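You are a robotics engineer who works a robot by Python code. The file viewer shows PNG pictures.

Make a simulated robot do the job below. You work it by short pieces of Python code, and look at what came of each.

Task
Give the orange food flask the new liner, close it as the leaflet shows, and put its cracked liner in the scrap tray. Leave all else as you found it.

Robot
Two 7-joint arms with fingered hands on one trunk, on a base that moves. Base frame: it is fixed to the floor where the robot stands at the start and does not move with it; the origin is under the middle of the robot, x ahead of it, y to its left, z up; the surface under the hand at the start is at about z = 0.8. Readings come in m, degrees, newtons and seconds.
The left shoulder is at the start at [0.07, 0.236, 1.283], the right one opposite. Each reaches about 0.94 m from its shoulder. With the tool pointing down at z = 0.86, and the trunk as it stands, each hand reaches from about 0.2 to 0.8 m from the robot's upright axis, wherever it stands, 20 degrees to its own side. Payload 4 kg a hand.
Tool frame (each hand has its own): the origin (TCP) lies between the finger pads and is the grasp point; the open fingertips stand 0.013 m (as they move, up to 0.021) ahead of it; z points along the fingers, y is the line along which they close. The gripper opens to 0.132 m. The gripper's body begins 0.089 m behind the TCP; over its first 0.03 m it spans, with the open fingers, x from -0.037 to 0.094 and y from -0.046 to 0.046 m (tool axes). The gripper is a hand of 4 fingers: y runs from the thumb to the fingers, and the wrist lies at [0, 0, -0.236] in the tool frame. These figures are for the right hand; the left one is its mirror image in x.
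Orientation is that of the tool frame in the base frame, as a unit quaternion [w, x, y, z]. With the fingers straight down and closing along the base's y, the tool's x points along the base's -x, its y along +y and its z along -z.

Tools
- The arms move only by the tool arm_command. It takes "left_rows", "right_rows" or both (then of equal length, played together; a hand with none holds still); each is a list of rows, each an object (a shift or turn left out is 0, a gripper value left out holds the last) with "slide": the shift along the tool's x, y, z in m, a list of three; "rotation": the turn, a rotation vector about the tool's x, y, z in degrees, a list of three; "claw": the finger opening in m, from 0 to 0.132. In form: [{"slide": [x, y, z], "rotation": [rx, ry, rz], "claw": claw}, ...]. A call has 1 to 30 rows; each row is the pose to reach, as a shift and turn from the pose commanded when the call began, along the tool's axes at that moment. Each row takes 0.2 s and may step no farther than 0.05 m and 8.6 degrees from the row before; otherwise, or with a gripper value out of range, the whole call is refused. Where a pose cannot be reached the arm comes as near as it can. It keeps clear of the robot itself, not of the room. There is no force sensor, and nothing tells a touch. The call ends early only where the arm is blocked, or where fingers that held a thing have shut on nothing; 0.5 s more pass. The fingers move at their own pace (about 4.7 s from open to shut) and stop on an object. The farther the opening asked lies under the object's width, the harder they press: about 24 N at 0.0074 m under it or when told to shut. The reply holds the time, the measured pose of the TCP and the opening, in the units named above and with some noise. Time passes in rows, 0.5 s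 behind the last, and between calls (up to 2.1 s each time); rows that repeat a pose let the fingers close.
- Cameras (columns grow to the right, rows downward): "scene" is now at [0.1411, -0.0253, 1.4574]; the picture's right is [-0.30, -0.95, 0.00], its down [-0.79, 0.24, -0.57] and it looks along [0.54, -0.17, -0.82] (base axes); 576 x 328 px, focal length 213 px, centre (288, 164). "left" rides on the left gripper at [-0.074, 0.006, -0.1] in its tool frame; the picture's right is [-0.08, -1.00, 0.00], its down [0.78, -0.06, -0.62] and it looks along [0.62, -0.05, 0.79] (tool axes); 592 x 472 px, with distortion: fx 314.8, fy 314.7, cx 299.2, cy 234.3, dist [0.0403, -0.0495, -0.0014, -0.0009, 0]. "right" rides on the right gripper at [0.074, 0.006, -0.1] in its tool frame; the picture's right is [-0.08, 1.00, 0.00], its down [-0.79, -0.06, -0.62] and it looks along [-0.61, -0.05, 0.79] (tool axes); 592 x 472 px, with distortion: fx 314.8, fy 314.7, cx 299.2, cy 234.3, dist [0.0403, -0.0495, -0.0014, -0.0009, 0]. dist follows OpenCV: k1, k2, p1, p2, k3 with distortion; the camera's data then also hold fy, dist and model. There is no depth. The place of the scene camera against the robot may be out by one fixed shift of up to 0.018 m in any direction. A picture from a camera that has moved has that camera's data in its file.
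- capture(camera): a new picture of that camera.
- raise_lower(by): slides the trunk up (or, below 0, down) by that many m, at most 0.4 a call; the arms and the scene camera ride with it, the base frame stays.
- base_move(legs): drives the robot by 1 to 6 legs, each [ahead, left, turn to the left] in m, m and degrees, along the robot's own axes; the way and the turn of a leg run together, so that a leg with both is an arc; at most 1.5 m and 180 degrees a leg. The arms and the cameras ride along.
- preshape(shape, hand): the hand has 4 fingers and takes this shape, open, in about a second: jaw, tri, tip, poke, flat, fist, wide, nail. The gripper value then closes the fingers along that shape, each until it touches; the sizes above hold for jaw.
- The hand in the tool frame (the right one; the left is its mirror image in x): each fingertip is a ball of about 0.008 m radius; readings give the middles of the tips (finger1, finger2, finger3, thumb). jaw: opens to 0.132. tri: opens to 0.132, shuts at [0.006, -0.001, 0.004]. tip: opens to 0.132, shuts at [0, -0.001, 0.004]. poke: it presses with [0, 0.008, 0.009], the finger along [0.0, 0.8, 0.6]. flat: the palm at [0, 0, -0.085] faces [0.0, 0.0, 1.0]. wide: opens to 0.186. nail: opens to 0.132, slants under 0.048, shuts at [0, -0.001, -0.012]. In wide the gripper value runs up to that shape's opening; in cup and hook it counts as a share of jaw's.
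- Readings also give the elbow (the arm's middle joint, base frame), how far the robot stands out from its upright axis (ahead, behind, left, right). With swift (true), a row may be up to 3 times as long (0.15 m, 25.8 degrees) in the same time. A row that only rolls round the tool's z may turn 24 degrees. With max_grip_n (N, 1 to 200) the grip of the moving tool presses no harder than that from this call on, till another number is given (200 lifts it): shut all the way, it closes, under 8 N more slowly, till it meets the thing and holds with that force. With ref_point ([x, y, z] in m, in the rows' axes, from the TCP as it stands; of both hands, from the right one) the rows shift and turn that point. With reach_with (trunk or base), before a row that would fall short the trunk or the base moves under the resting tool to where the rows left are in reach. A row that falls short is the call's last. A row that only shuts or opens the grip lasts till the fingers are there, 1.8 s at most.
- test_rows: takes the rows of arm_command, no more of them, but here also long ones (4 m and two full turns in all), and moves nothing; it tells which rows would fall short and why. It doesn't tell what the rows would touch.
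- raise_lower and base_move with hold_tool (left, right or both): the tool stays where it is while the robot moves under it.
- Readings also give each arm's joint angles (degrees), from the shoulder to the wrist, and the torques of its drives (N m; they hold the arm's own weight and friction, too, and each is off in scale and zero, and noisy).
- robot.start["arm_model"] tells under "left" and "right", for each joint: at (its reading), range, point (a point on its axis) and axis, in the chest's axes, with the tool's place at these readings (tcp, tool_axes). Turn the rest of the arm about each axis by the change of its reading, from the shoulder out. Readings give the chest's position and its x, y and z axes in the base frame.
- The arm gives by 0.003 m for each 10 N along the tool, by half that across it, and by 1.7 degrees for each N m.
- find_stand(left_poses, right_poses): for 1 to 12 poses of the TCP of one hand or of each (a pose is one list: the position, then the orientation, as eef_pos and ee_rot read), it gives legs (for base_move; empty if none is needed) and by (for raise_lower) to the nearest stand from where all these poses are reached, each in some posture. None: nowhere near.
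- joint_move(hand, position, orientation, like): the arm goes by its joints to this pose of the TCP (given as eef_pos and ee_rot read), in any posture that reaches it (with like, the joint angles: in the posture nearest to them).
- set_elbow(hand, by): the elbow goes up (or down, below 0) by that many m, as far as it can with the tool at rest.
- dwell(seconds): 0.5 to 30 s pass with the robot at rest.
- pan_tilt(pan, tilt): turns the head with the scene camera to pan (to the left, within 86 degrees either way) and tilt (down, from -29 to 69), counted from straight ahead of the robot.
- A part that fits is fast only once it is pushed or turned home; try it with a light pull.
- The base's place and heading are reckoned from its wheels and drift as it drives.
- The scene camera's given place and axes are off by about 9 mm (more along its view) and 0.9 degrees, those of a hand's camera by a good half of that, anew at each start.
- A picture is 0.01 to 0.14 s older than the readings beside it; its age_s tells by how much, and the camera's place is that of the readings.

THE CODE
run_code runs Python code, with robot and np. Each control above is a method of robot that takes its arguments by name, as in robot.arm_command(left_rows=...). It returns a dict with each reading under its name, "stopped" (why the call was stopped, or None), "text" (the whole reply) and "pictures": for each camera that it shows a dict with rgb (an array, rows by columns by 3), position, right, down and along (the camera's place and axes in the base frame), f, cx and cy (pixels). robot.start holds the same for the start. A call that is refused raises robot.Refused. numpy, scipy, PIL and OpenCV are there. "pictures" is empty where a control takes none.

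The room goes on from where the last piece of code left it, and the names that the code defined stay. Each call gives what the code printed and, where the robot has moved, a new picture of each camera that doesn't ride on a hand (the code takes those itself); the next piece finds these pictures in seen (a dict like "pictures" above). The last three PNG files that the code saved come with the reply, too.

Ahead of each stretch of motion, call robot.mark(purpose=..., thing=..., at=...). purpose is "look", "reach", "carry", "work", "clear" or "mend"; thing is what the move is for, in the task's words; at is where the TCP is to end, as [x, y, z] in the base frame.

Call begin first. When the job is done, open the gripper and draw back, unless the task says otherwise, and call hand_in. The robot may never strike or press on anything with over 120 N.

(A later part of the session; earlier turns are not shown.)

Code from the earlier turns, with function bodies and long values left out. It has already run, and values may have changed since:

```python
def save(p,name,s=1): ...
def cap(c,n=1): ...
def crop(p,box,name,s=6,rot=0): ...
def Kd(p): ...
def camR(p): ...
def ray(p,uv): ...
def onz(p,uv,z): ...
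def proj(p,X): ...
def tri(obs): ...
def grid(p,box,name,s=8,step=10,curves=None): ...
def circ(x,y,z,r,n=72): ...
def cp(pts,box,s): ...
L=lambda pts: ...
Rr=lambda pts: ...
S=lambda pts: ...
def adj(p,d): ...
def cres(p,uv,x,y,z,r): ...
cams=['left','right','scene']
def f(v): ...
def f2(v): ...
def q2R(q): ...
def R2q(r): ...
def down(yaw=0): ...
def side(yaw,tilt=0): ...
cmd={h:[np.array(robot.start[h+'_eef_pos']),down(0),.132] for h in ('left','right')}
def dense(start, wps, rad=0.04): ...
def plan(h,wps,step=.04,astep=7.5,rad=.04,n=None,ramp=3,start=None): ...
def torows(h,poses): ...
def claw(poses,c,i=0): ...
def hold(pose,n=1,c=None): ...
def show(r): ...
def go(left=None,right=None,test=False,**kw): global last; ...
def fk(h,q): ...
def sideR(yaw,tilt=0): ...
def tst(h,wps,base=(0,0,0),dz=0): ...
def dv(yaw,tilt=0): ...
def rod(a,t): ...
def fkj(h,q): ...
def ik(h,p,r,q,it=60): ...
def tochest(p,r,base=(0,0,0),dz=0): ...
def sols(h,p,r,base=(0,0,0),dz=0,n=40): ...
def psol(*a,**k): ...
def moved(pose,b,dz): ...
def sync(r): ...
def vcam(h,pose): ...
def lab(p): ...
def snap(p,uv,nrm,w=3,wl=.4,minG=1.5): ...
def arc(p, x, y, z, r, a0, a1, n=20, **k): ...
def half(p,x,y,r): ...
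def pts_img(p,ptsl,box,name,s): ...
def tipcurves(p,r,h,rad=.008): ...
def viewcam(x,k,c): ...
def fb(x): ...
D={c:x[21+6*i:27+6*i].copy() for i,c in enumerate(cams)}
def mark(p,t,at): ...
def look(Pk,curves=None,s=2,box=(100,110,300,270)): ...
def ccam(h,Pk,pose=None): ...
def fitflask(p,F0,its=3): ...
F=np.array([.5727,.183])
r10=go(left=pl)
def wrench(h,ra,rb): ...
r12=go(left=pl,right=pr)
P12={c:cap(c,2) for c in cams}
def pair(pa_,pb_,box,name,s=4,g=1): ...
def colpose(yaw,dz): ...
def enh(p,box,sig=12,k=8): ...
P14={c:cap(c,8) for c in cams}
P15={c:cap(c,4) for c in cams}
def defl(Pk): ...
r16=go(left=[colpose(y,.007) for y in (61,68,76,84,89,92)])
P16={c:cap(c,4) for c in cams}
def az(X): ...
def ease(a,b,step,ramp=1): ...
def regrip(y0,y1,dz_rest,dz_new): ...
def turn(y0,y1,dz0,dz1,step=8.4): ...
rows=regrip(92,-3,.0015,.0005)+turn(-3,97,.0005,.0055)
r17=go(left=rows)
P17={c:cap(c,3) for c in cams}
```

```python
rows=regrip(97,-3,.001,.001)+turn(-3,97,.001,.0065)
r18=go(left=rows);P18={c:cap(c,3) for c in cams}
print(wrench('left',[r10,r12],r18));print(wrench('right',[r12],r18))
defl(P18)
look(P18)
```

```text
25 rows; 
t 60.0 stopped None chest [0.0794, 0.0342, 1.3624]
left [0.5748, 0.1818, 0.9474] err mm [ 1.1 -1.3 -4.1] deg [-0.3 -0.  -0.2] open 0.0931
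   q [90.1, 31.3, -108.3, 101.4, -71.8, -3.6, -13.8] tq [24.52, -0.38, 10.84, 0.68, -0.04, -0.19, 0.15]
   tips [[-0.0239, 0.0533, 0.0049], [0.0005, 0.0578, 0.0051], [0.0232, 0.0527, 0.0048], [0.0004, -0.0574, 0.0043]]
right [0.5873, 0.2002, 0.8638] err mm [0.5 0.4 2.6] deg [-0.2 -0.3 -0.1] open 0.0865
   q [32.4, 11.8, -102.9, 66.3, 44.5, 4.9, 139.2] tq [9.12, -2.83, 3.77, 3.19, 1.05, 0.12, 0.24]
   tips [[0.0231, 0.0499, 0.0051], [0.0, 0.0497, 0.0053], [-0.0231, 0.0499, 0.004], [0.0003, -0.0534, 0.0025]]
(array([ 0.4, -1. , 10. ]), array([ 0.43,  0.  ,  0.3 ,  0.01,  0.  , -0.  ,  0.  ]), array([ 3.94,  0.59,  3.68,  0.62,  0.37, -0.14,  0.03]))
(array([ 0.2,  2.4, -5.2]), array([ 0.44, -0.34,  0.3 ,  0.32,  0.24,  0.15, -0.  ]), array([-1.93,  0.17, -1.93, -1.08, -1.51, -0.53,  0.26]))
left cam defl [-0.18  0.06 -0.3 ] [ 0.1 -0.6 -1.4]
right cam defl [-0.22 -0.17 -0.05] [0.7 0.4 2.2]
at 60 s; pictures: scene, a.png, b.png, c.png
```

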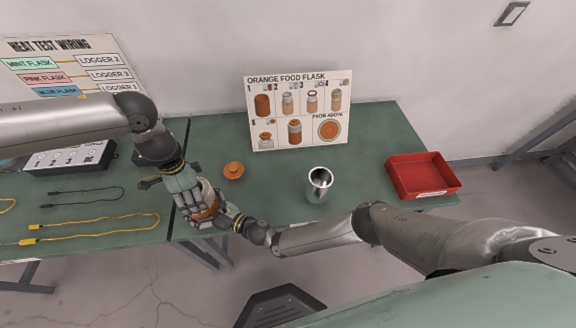

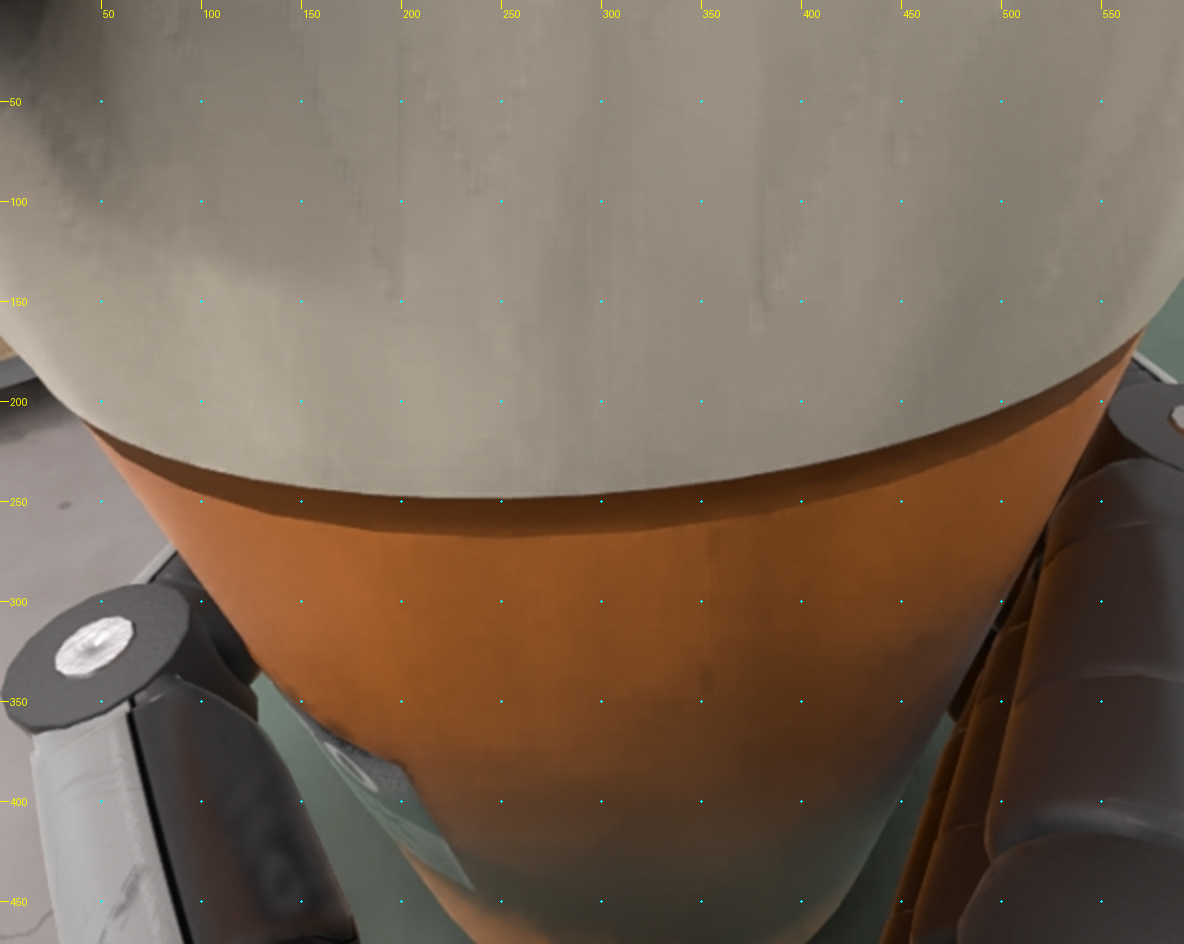

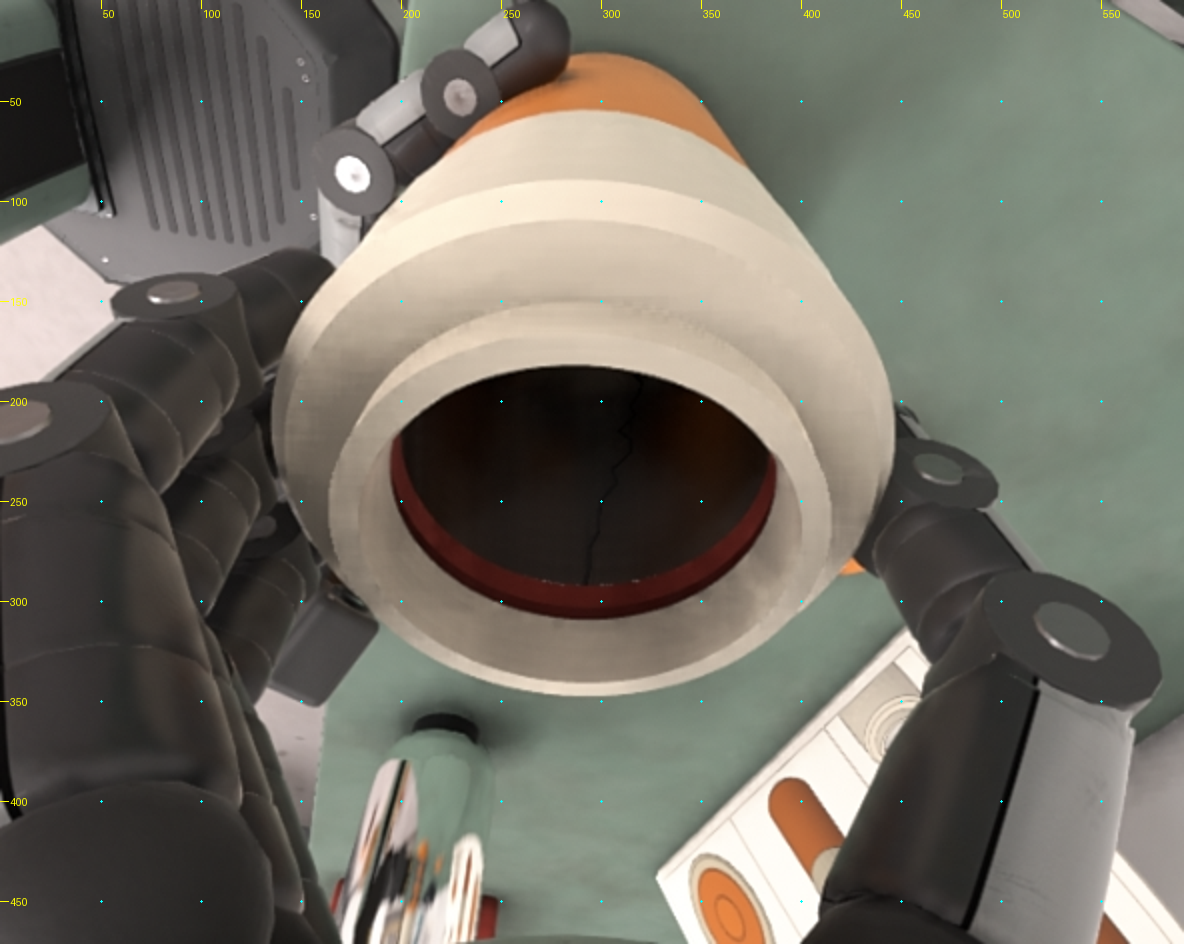

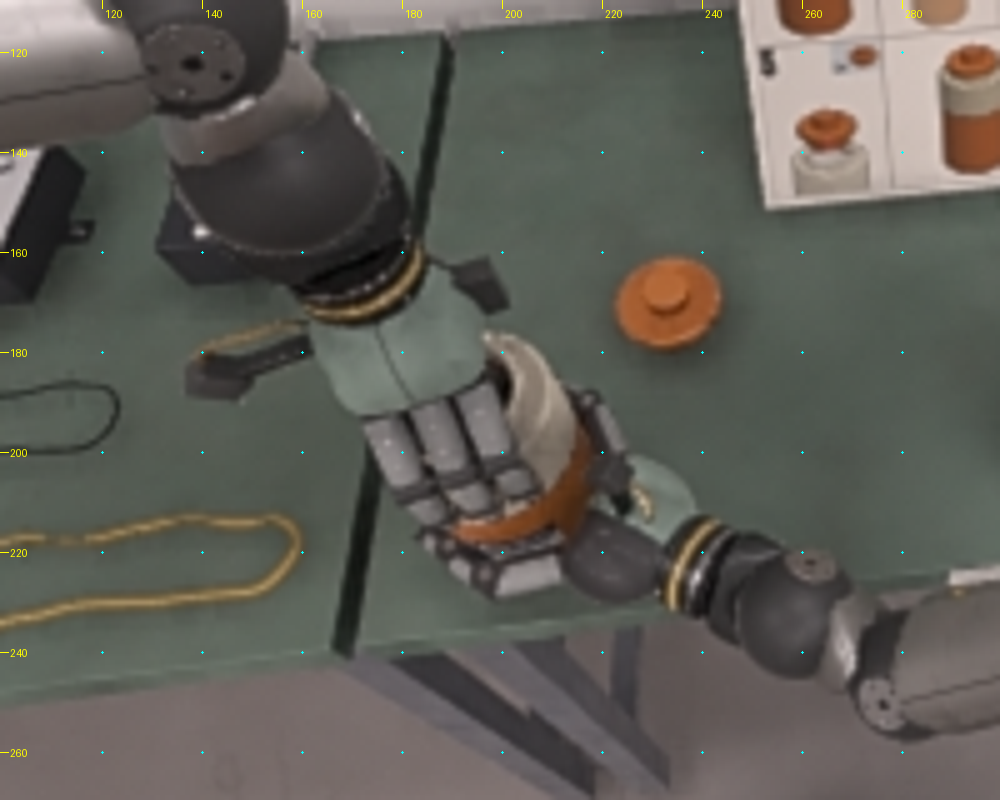

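```python
rows=regrip(97,-3,.002,.002)+turn(-3,97,.002,.0075)
r19=go(left=rows);P19={c:cap(c,3) for c in cams}
print(wrench('left',[r10,r12],r19));print(wrench('right',[r12],r19))
defl(P19)
look(P19,s=1.5)
```

```text
25 rows; 
t 68.1 stopped None chest [0.0791, 0.0355, 1.365]
left [0.5751, 0.1819, 0.9479] err mm [ 1.4 -1.2 -4.6] deg [-0.3 -0.  -0.2] open 0.0946
   q [89.4, 31.4, -107.6, 101.2, -72.3, -4.1, -14.1] tq [23.39, -0.56, 10.74, 0.39, 0.08, -0.02, 0.19]
   tips [[-0.0239, 0.0533, 0.0049], [0.0, 0.0586, 0.0052], [0.0234, 0.0543, 0.0056], [0.0004, -0.0574, 0.0043]]
right [0.587, 0.1997, 0.8635] err mm [ 0.2 -0.1  2.3] deg [-0.2 -0.1 -0.1] open 0.0865
   q [32.2, 11.7, -102.8, 65.9, 44.5, 5.2, 139.4] tq [9.83, -3.51, 3.89, 3.19, 1.17, 0.32, 0.14]
   tips [[0.0231, 0.0499, 0.0051], [0.0, 0.0497, 0.0053], [-0.0231, 0.0499, 0.004], [0.0003, -0.0534, 0.0025]]
(array([ 0.3, -1.5,  8.3]), array([ 0.43, -0.  ,  0.3 ,  0.01,  0.  , -0.  ,  0.  ]), array([2.81, 0.41, 3.58, 0.34, 0.49, 0.03, 0.08]))
(array([ 0.6,  3.1, -4.7]), array([ 0.44, -0.34,  0.3 ,  0.32,  0.24,  0.15, -0.  ]), array([-1.22, -0.51, -1.81, -1.08, -1.39, -0.33,  0.16]))
left cam defl [-0.19  0.01 -0.26] [ 0.3 -0.5 -1.9]
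right cam defl [-0.17 -0.13 -0.06] [ 0.5 -0.1  1.8]
at 68 s; pictures: scene, a.png, b.png, c.png
```

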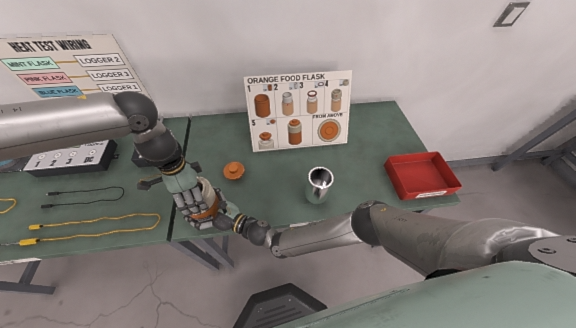

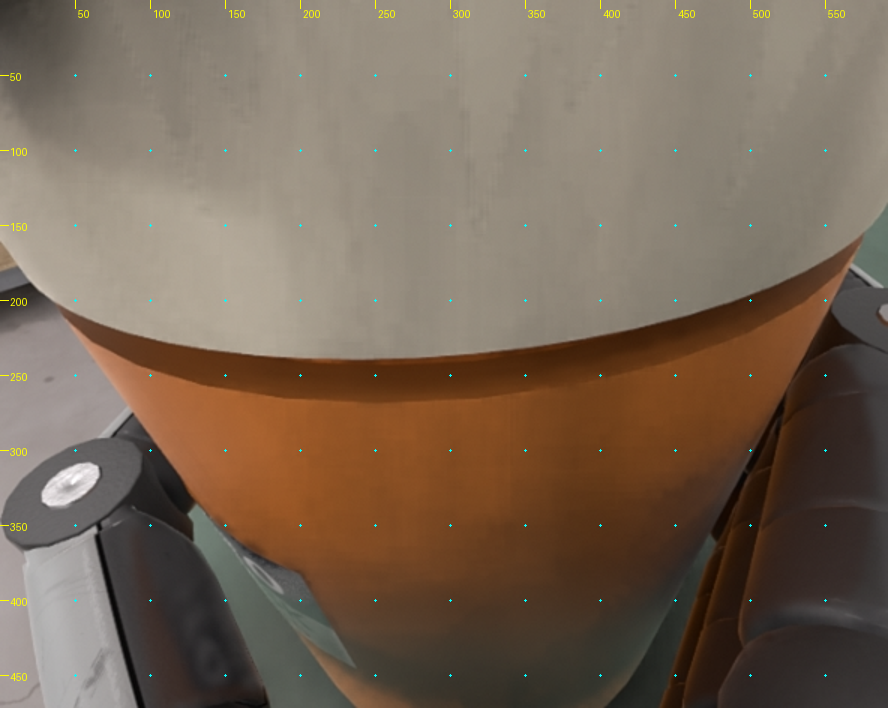

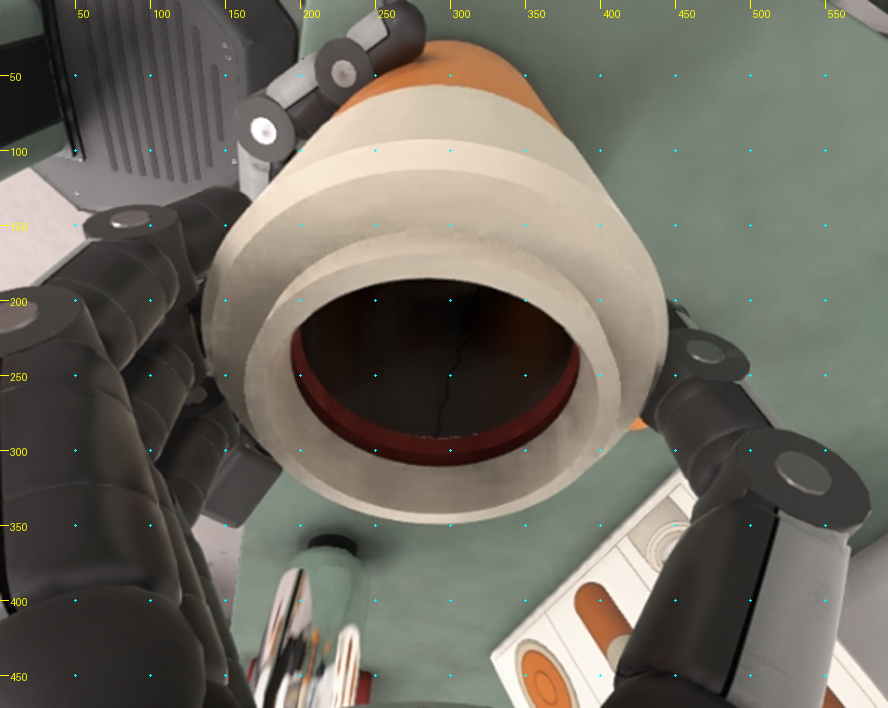

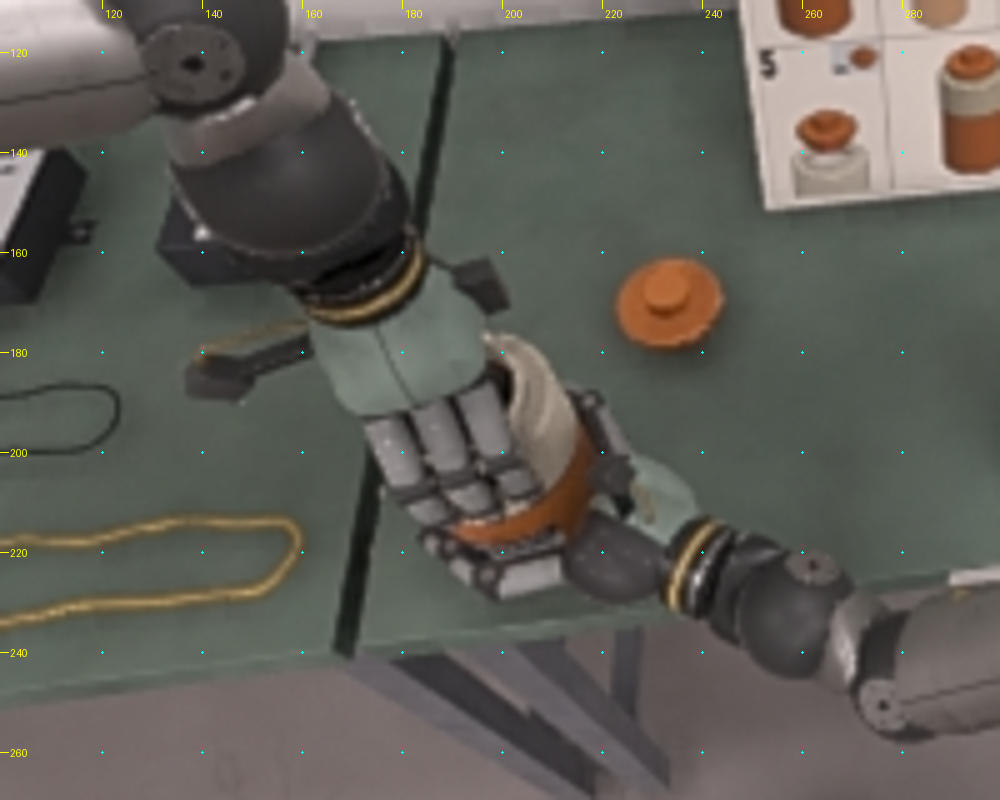

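```python
def seam(p,u=250):
    a=lab(p)[:,u-3:u+4,1].mean(1);return int(np.argmax(a>9))
print([seam(p['right']) for p in (P12,P14,P16,P17,P18,P19)])
prev=seam(P19['right']);dz=.003;strokes=3
for k in range(3):
    rows=regrip(97,-3,dz,dz+.0005)+turn(-3,97,dz+.0005,dz+.006)
    r20=go(left=rows);P20={c:cap(c,3) for c in cams};strokes+=1
    sm=seam(P20['right']);print(strokes,sm,wrench('left',[r10,r12],r20)[0],wrench('right',[r12],r20)[0])
    if not 5<prev-sm<14 or r20['stopped']:break
    prev=sm;dz+=.001
look(P20,s=1.5)
```

```text
[274, 264, 265, 258, 250, 240]
25 rows; 
t 76.7 stopped None chest [0.0796, 0.0362, 1.3633]
left [0.5744, 0.1837, 0.952] err mm [ 0.7  0.6 -2. ] deg [-0.2 -0.  -0.2] open 0.0935
   q [91.0, 31.0, -109.2, 101.6, -71.5, -3.1, -13.3] tq [24.7, -0.97, 10.21, 1.23, -0.09, 0.12, 0.27]
   tips [[-0.0239, 0.0533, 0.0049], [-0.0003, 0.0579, 0.0051], [0.0233, 0.0528, 0.0066], [0.0004, -0.0574, 0.0043]]
right [0.587, 0.2003, 0.864] err mm [0.2 0.5 2.8] deg [-0.1 -0.3 -0.1] open 0.0865
   q [32.3, 11.7, -102.9, 66.2, 44.5, 5.0, 139.3] tq [9.28, -2.47, 4.41, 3.21, 0.98, -0.12, 0.12]
   tips [[0.0231, 0.0499, 0.0051], [0.0, 0.0497, 0.0053], [-0.0231, 0.0499, 0.004], [0.0003, -0.0534, 0.0025]]
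4 230 [-1.  -1.3 10. ] [ 1.6  3.2 -5.8]
25 rows; 
t 85.1 stopped None chest [0.0801, 0.0335, 1.3634]
left [0.5743, 0.1834, 0.9522] err mm [ 0.6  0.3 -2.8] deg [ 0.1  0.1 -0. ] open 0.0944
   q [90.8, 31.0, -108.7, 101.5, -72.0, -3.1, -13.3] tq [23.22, -0.3, 10.27, 0.98, -0.47, 0.04, 0.27]
   tips [[-0.0225, 0.0541, 0.0051], [-0.0002, 0.0595, 0.0052], [0.0228, 0.0529, 0.0053], [0.0004, -0.0574, 0.0043]]
right [0.5869, 0.2007, 0.8638] err mm [0.1 0.9 2.6] deg [-0.1 -0.3 -0.1] open 0.0858
   q [32.4, 11.8, -102.9, 66.5, 44.5, 4.8, 139.1] tq [10.65, -1.27, 5.21, 3.2, 1.4, 0.11, 0.19]
   tips [[0.0231, 0.0499, 0.0051], [0.0, 0.0497, 0.0053], [-0.0231, 0.0499, 0.004], [0.0003, -0.0534, 0.0025]]
5 219 [-1.  -0.3  9.1] [ 1.4  1.7 -4.2]
25 rows; 
t 93.3 stopped None chest [0.0798, 0.0334, 1.3638]
left [0.5744, 0.1827, 0.9534] err mm [ 0.7 -0.4 -2.6] deg [-0.   0.2 -0. ] open 0.093
   q [91.3, 31.0, -109.2, 101.6, -71.6, -2.6, -13.2] tq [23.71, -0.19, 10.38, 0.26, -0.32, -0.11, 0.26]
   tips [[-0.0236, 0.0532, 0.0057], [0.0007, 0.0581, 0.0046], [0.0228, 0.0529, 0.0053], [0.0004, -0.0574, 0.0043]]
right [0.5869, 0.2004, 0.8638] err mm [0.1 0.6 2.6] deg [-0.2 -0.3  0. ] open 0.0858
   q [32.3, 11.7, -102.9, 66.3, 44.5, 4.9, 139.2] tq [10.27, -1.94, 4.45, 3.37, 1.27, 0.08, 0.15]
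   tips [[0.0231, 0.0499, 0.0051], [0.0, 0.0497, 0.0053], [-0.0231, 0.0499, 0.004], [0.0003, -0.0534, 0.0025]]
6 208 [ 0.1 -0.3  8.9] [ 1.   2.1 -4.6]
at 93 s; pictures: scene, a.png, b.png, c.png
```

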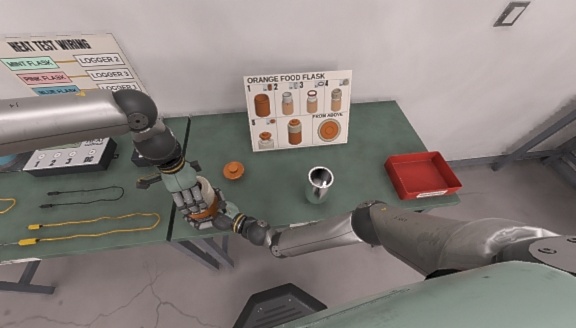

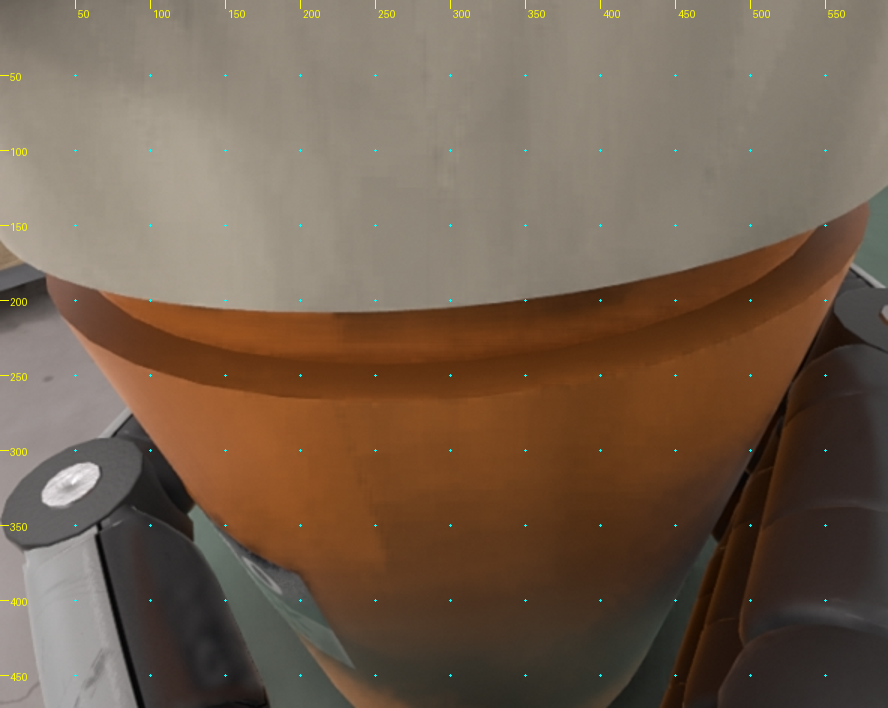

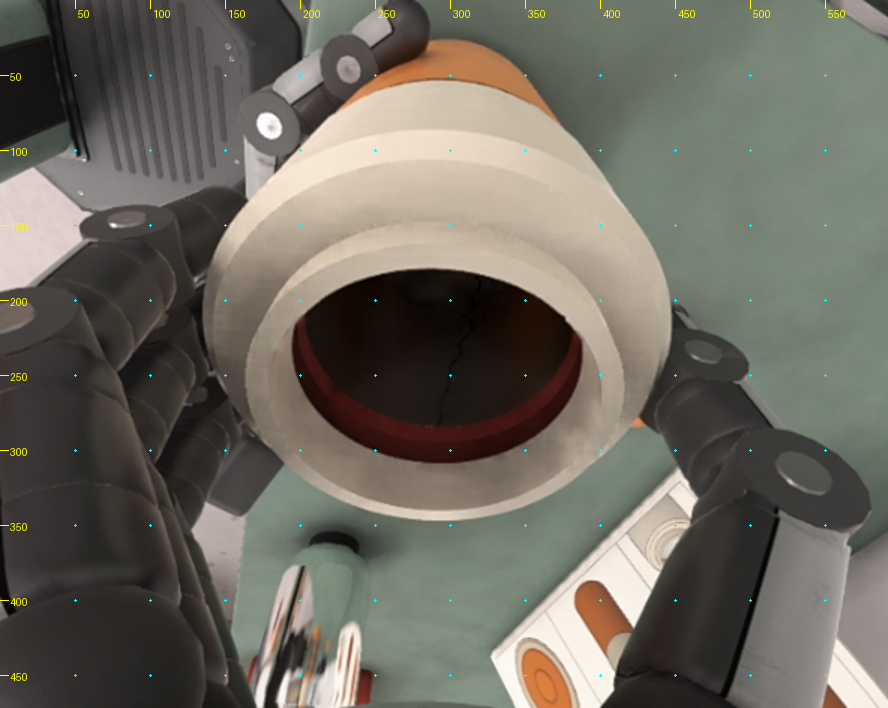

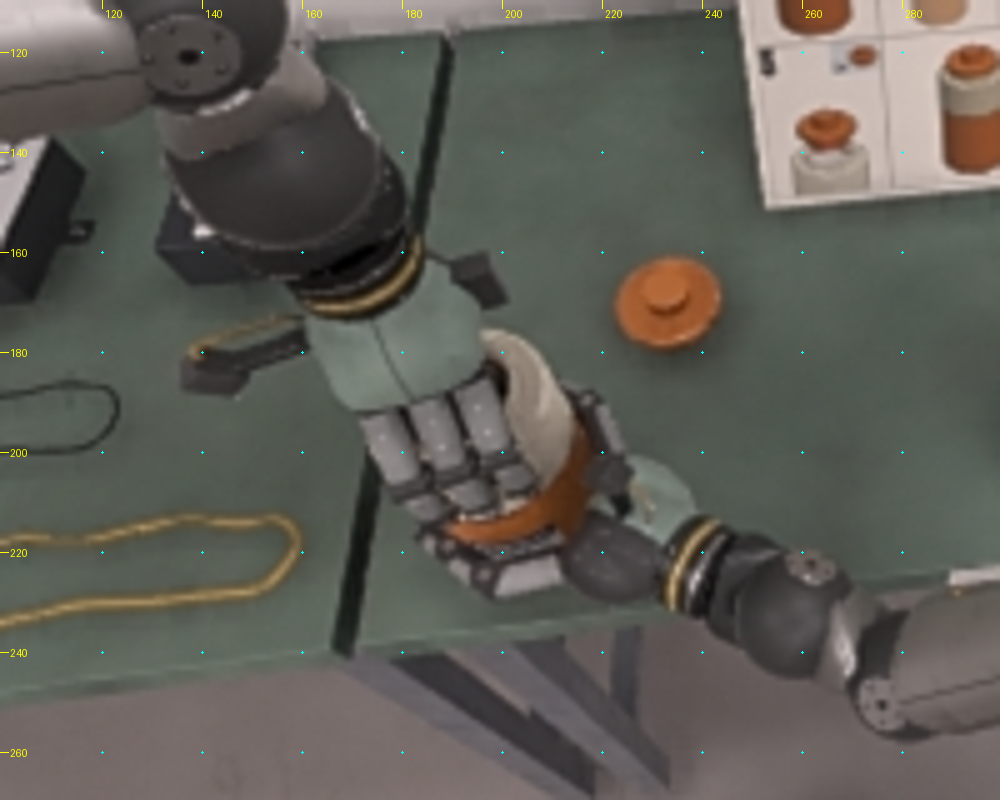

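```python
for k in range(3):
    rows=regrip(97,-3,dz,dz+.0005)+turn(-3,97,dz+.0005,dz+.006)
    r21=go(left=rows);P21={c:cap(c,3) for c in cams};strokes+=1
    sm=seam(P21['right']);print(strokes,dz,sm,wrench('left',[r10,r12],r21)[0],wrench('right',[r12],r21)[0])
    if not 5<prev-sm<16 or r21['stopped']:break
    prev=sm;dz+=.001
look(P21,s=1.5)
```

```text
25 rows; 
t 101.5 stopped None chest [0.079, 0.0346, 1.3644]
left [0.5743, 0.1813, 0.9572] err mm [ 0.6 -1.8  0.2] deg [ 0.2  0.  -0. ] open 0.093
   q [91.1, 31.0, -108.4, 101.8, -72.4, -2.9, -13.0] tq [20.2, -1.22, 8.24, 0.13, -0.24, -0.09, 0.18]
   tips [[-0.0236, 0.0532, 0.0057], [0.0007, 0.0581, 0.0046], [0.0228, 0.0529, 0.0053], [0.0004, -0.0574, 0.0043]]
right [0.5854, 0.1989, 0.8611] err mm [-1.4 -0.9 -0.1] deg [-0.1  0.1 -0.1] open 0.0858
   q [32.0, 11.5, -102.7, 65.5, 44.5, 5.2, 139.7] tq [11.3, -3.4, 5.4, 4.88, 2.17, 0.88, -0.03]
   tips [[0.0231, 0.0499, 0.0051], [0.0, 0.0497, 0.0053], [-0.0231, 0.0499, 0.004], [0.0003, -0.0534, 0.0025]]
7 0.006 141 [ 0.2 -0.7  0.8] [-0.3  1.5 -0.2]
at 101 s; pictures: scene, a.png, b.png, c.png
```

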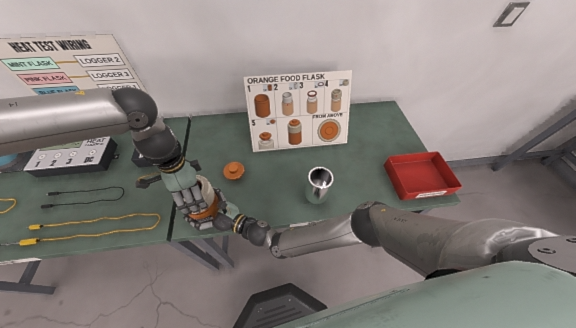

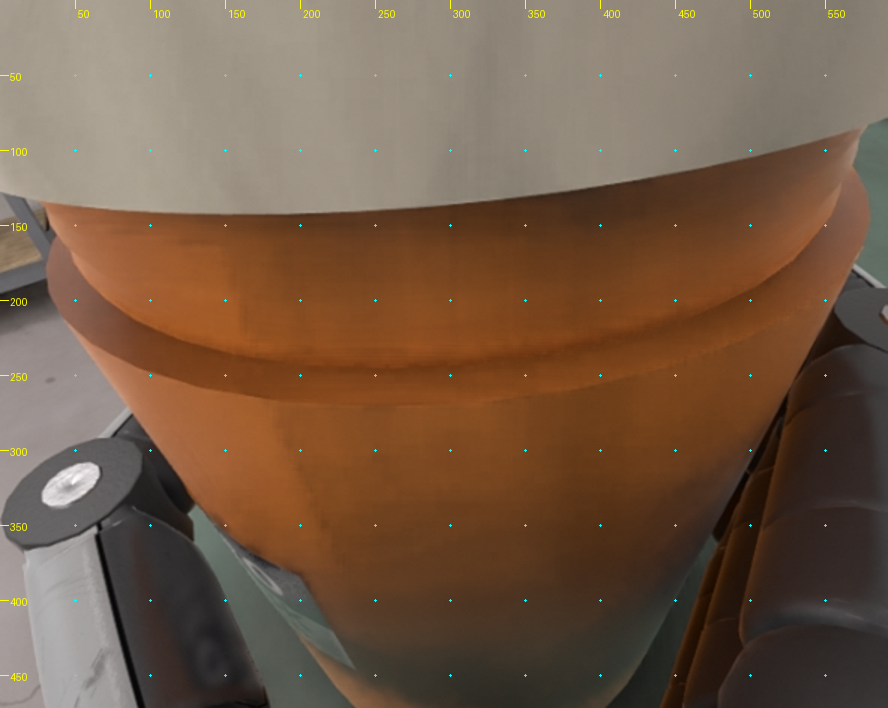

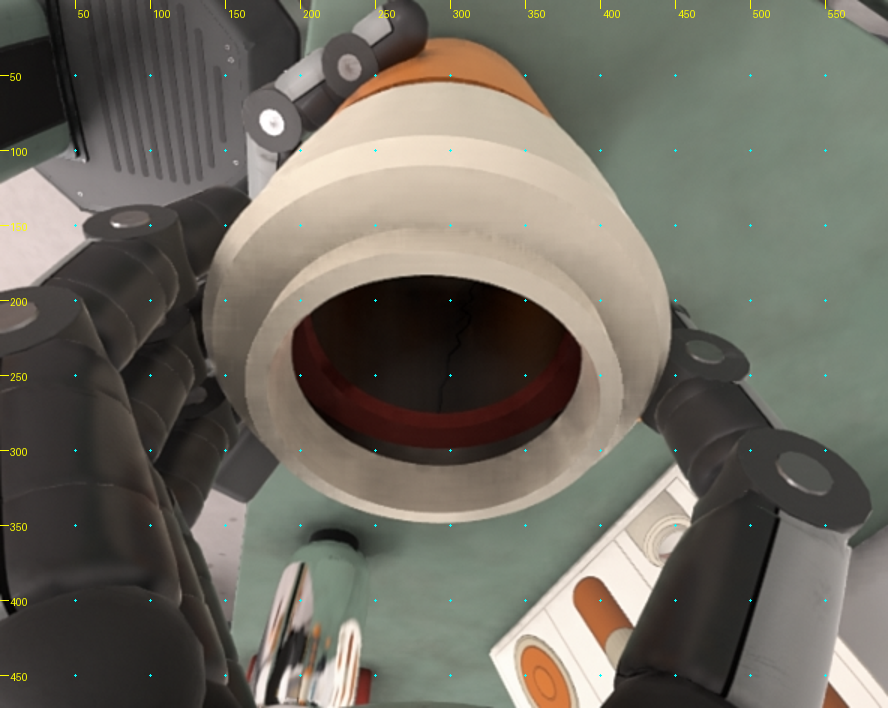

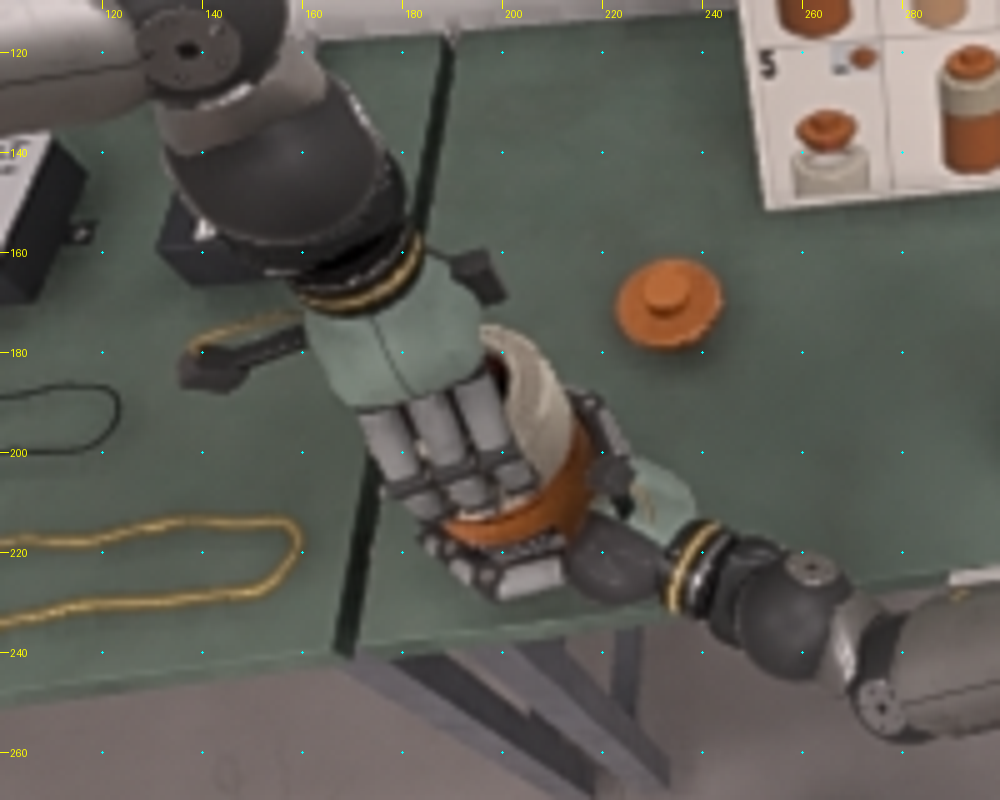

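```python
RCT=down(35);ZC=.8330;CP=np.array([.73,.20])
mark('carry','collar of the flask',(*CP,ZC))
p0=cmd['left'][0].copy()
pl=[[p0+[0,0,d],down(97),None] for d in (.005,.015,.03,.047)]
pl+=plan('left',[(p0+[0,0,.08],down(95),.02),((*CP,1.02),down(45),.05),((*CP,.87),RCT,.01),((*CP,.84),RCT)],step=.035,astep=8,ramp=1,start=pl[-1])
pl+=[[np.r_[CP,z],RCT,None] for z in (.836,ZC)];pl+=hold(pl[-1],1)
go(left=pl,test=True)
r22=go(left=pl);P22={c:cap(c,3) for c in cams}
look(P22)
```

```text
21 every row is in reach
left fingertips at the last pose, as now bent (base frame): [[0.719, 0.257, 0.828], [0.697, 0.248, 0.828], [0.681, 0.23, 0.828], [0.763, 0.153, 0.829]]
21 rows; 
t 106.4 stopped None chest [0.0796, 0.0346, 1.3629]
left [0.7296, 0.2005, 0.8319] err mm [-0.4  0.5 -1.1] deg [-0.  -0.3 -0.2] open 0.093
   q [79.6, 6.2, -126.5, 40.7, -55.6, 19.5, -101.0] tq [26.11, -1.06, 3.71, -2.43, -0.02, -0.11, 0.22]
   tips [[-0.0236, 0.0532, 0.0057], [0.0007, 0.0581, 0.0046], [0.0228, 0.0529, 0.0053], [0.0004, -0.0574, 0.0043]]
right [0.5855, 0.1986, 0.8611] err mm [-1.3 -1.2 -0.1] deg [ 0.  -0.  -0.1] open 0.0858
   q [32.5, 11.4, -103.8, 65.6, 45.3, 4.6, 140.3] tq [11.76, -3.74, 5.54, 4.65, 2.32, 0.72, 0.0]
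   tips [[0.0231, 0.0499, 0.0051], [0.0, 0.0497, 0.0053], [-0.0231, 0.0499, 0.004], [0.0003, -0.0534, 0.0025]]
at 106 s; pictures: scene, a.png, b.png, c.png
```

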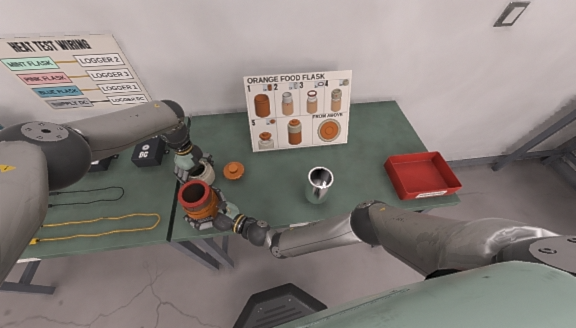

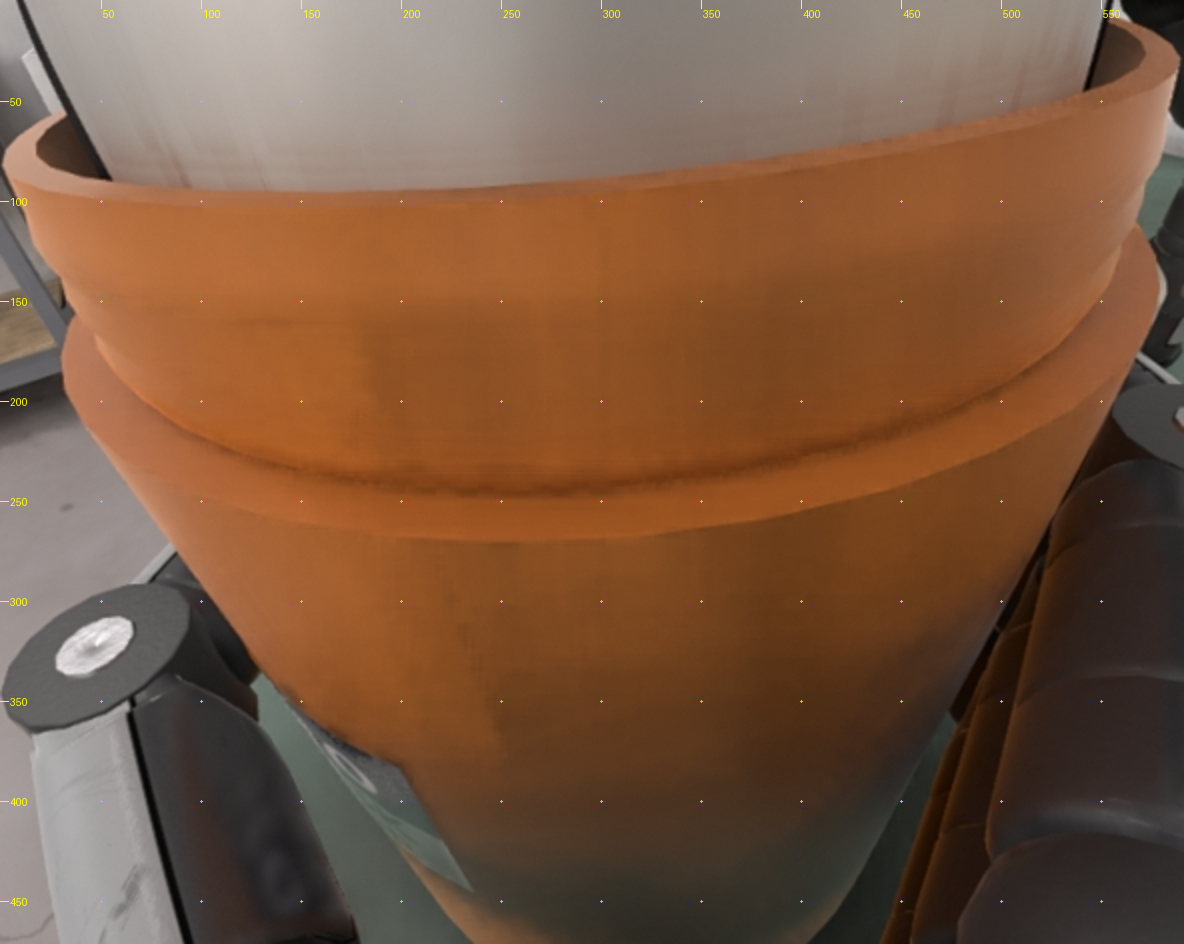

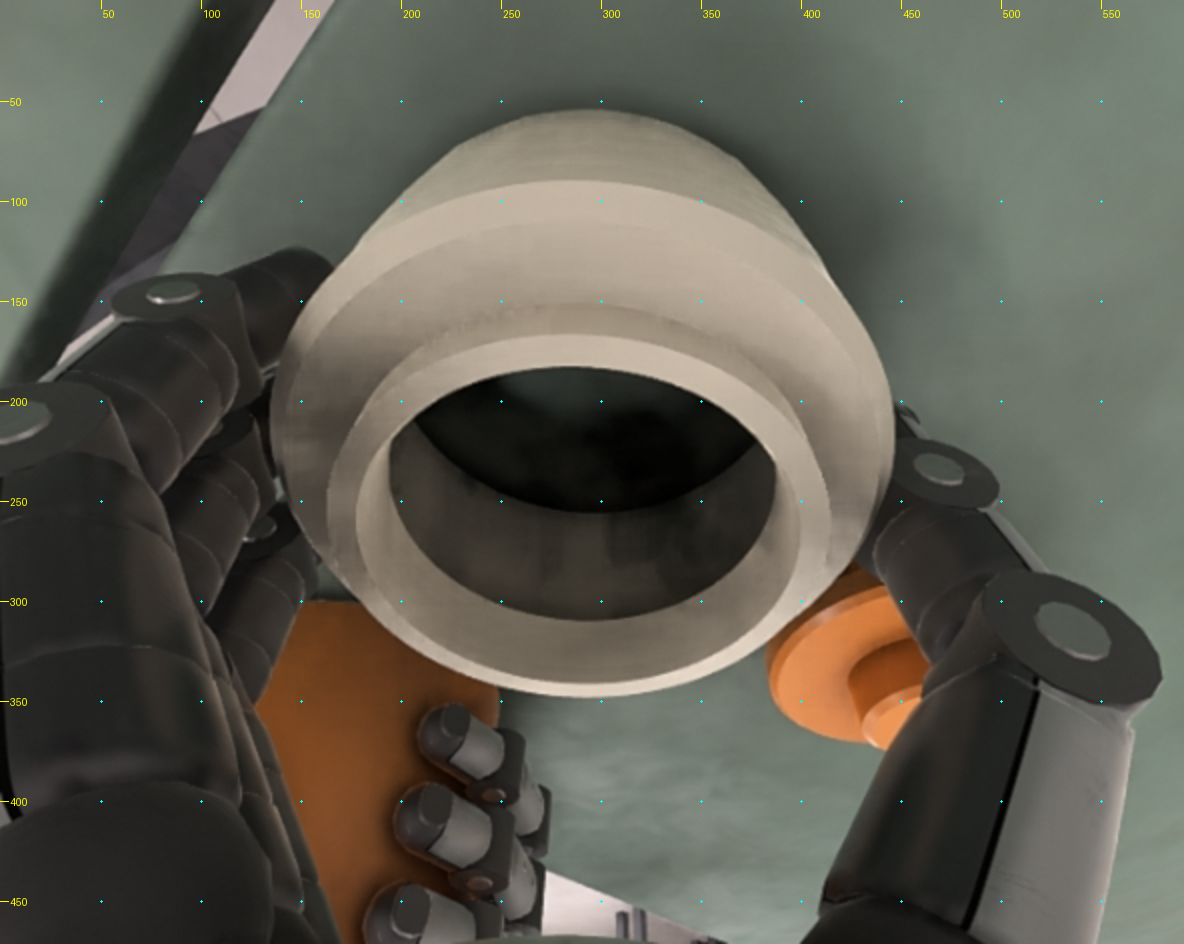

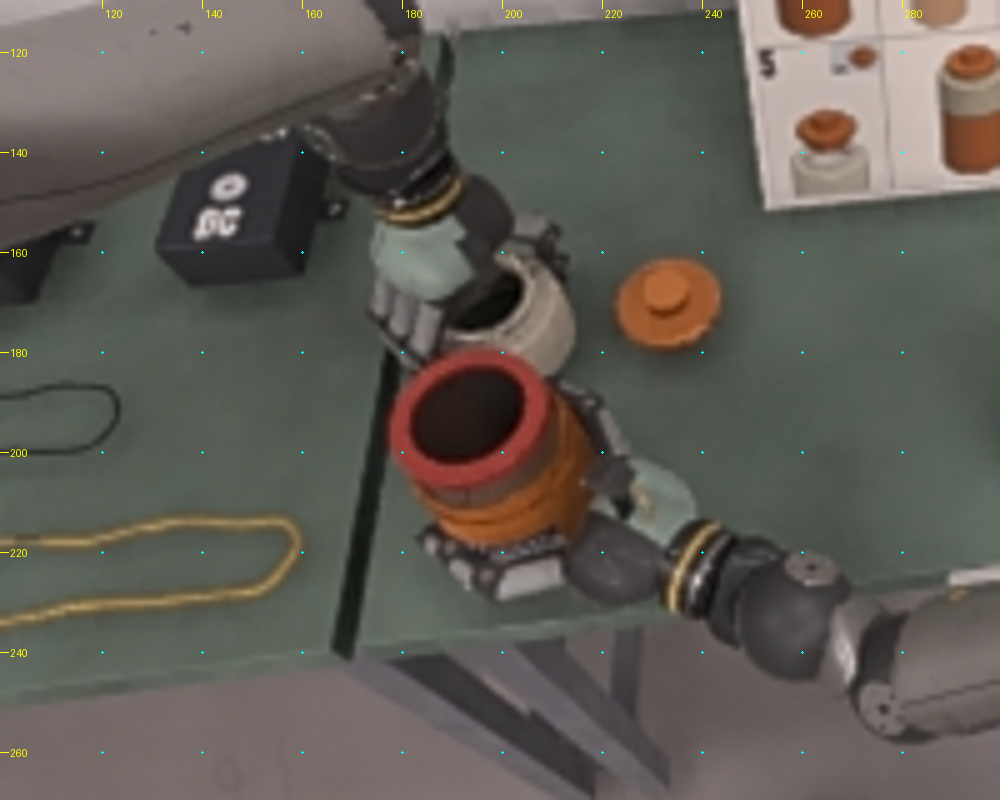

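```python
ZC=.8318
pl=[[np.r_[CP,ZC],RCT,None]];pl+=hold(pl[-1],1,.122)
r23=go(left=pl);P23={c:cap(c,2) for c in cams}
RG=down(35)
mark('reach','red sealing ring',(*F,.957))
pl=plan('left',[((*CP,.93),RCT,.03),((.71,.2,1.02),RCT,.05),((*F,1.025),RG,.03),((*F,.995),RG)],step=.04,ramp=2)
claw(pl,.112,6)
r24=go(left=pl);P24={c:cap(c,4) for c in cams}
look(P24);save(P23['left'],'a.png',2)
```

```text
2 rows; 
t 108.1 stopped None chest [0.0795, 0.0345, 1.3629]
left [0.7317, 0.1997, 0.8305] err mm [ 1.7 -0.3 -1.3] deg [-0.  -0.3 -0.2] open 0.1204
   q [79.4, 6.0, -126.6, 40.4, -55.5, 19.6, -101.0] tq [25.59, -0.54, 3.15, -3.04, -0.11, -0.05, 0.18]
   tips [[-0.0231, 0.0687, 0.0046], [-0.0004, 0.0685, 0.0046], [0.0231, 0.0688, 0.0048], [-0.0002, -0.0697, 0.003]]
right [0.5854, 0.1986, 0.8611] err mm [-1.4 -1.2 -0.1] deg [ 0.  -0.  -0.1] open 0.0858
   q [32.5, 11.4, -103.8, 65.6, 45.3, 4.6, 140.3] tq [12.33, -3.9, 5.51, 3.97, 2.39, 0.81, -0.06]
   tips [[0.0231, 0.0499, 0.0051], [0.0, 0.0497, 0.0053], [-0.0231, 0.0499, 0.004], [0.0003, -0.0534, 0.0025]]
11 rows; 
t 110.7 stopped None chest [0.0793, 0.0346, 1.3614]
left [0.573, 0.1843, 0.9945] err mm [ 0.3  1.3 -0.5] deg [ 0.  -0.1  0. ] open 0.1109
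   q [102.2, 30.3, -116.6, 106.4, -67.5, 4.1, -70.6] tq [20.36, -1.02, 7.68, -0.18, -0.11, -0.07, 0.11]
   tips [[-0.0226, 0.0637, 0.005], [0.0001, 0.0641, 0.005], [0.0229, 0.0638, 0.0045], [0.0001, -0.0666, 0.0035]]
right [0.5852, 0.1989, 0.8611] err mm [-1.6 -0.9 -0.1] deg [-0.1  0.1 -0.1] open 0.0858
   q [32.7, 11.6, -103.9, 66.1, 45.2, 4.4, 140.2] tq [12.41, -3.57, 5.95, 3.87, 2.64, 0.7, -0.09]
   tips [[0.0231, 0.0499, 0.0051], [0.0, 0.0497, 0.0053], [-0.0231, 0.0499, 0.004], [0.0003, -0.0534, 0.0025]]
at 111 s; pictures: scene, b.png, c.png, a.png
```

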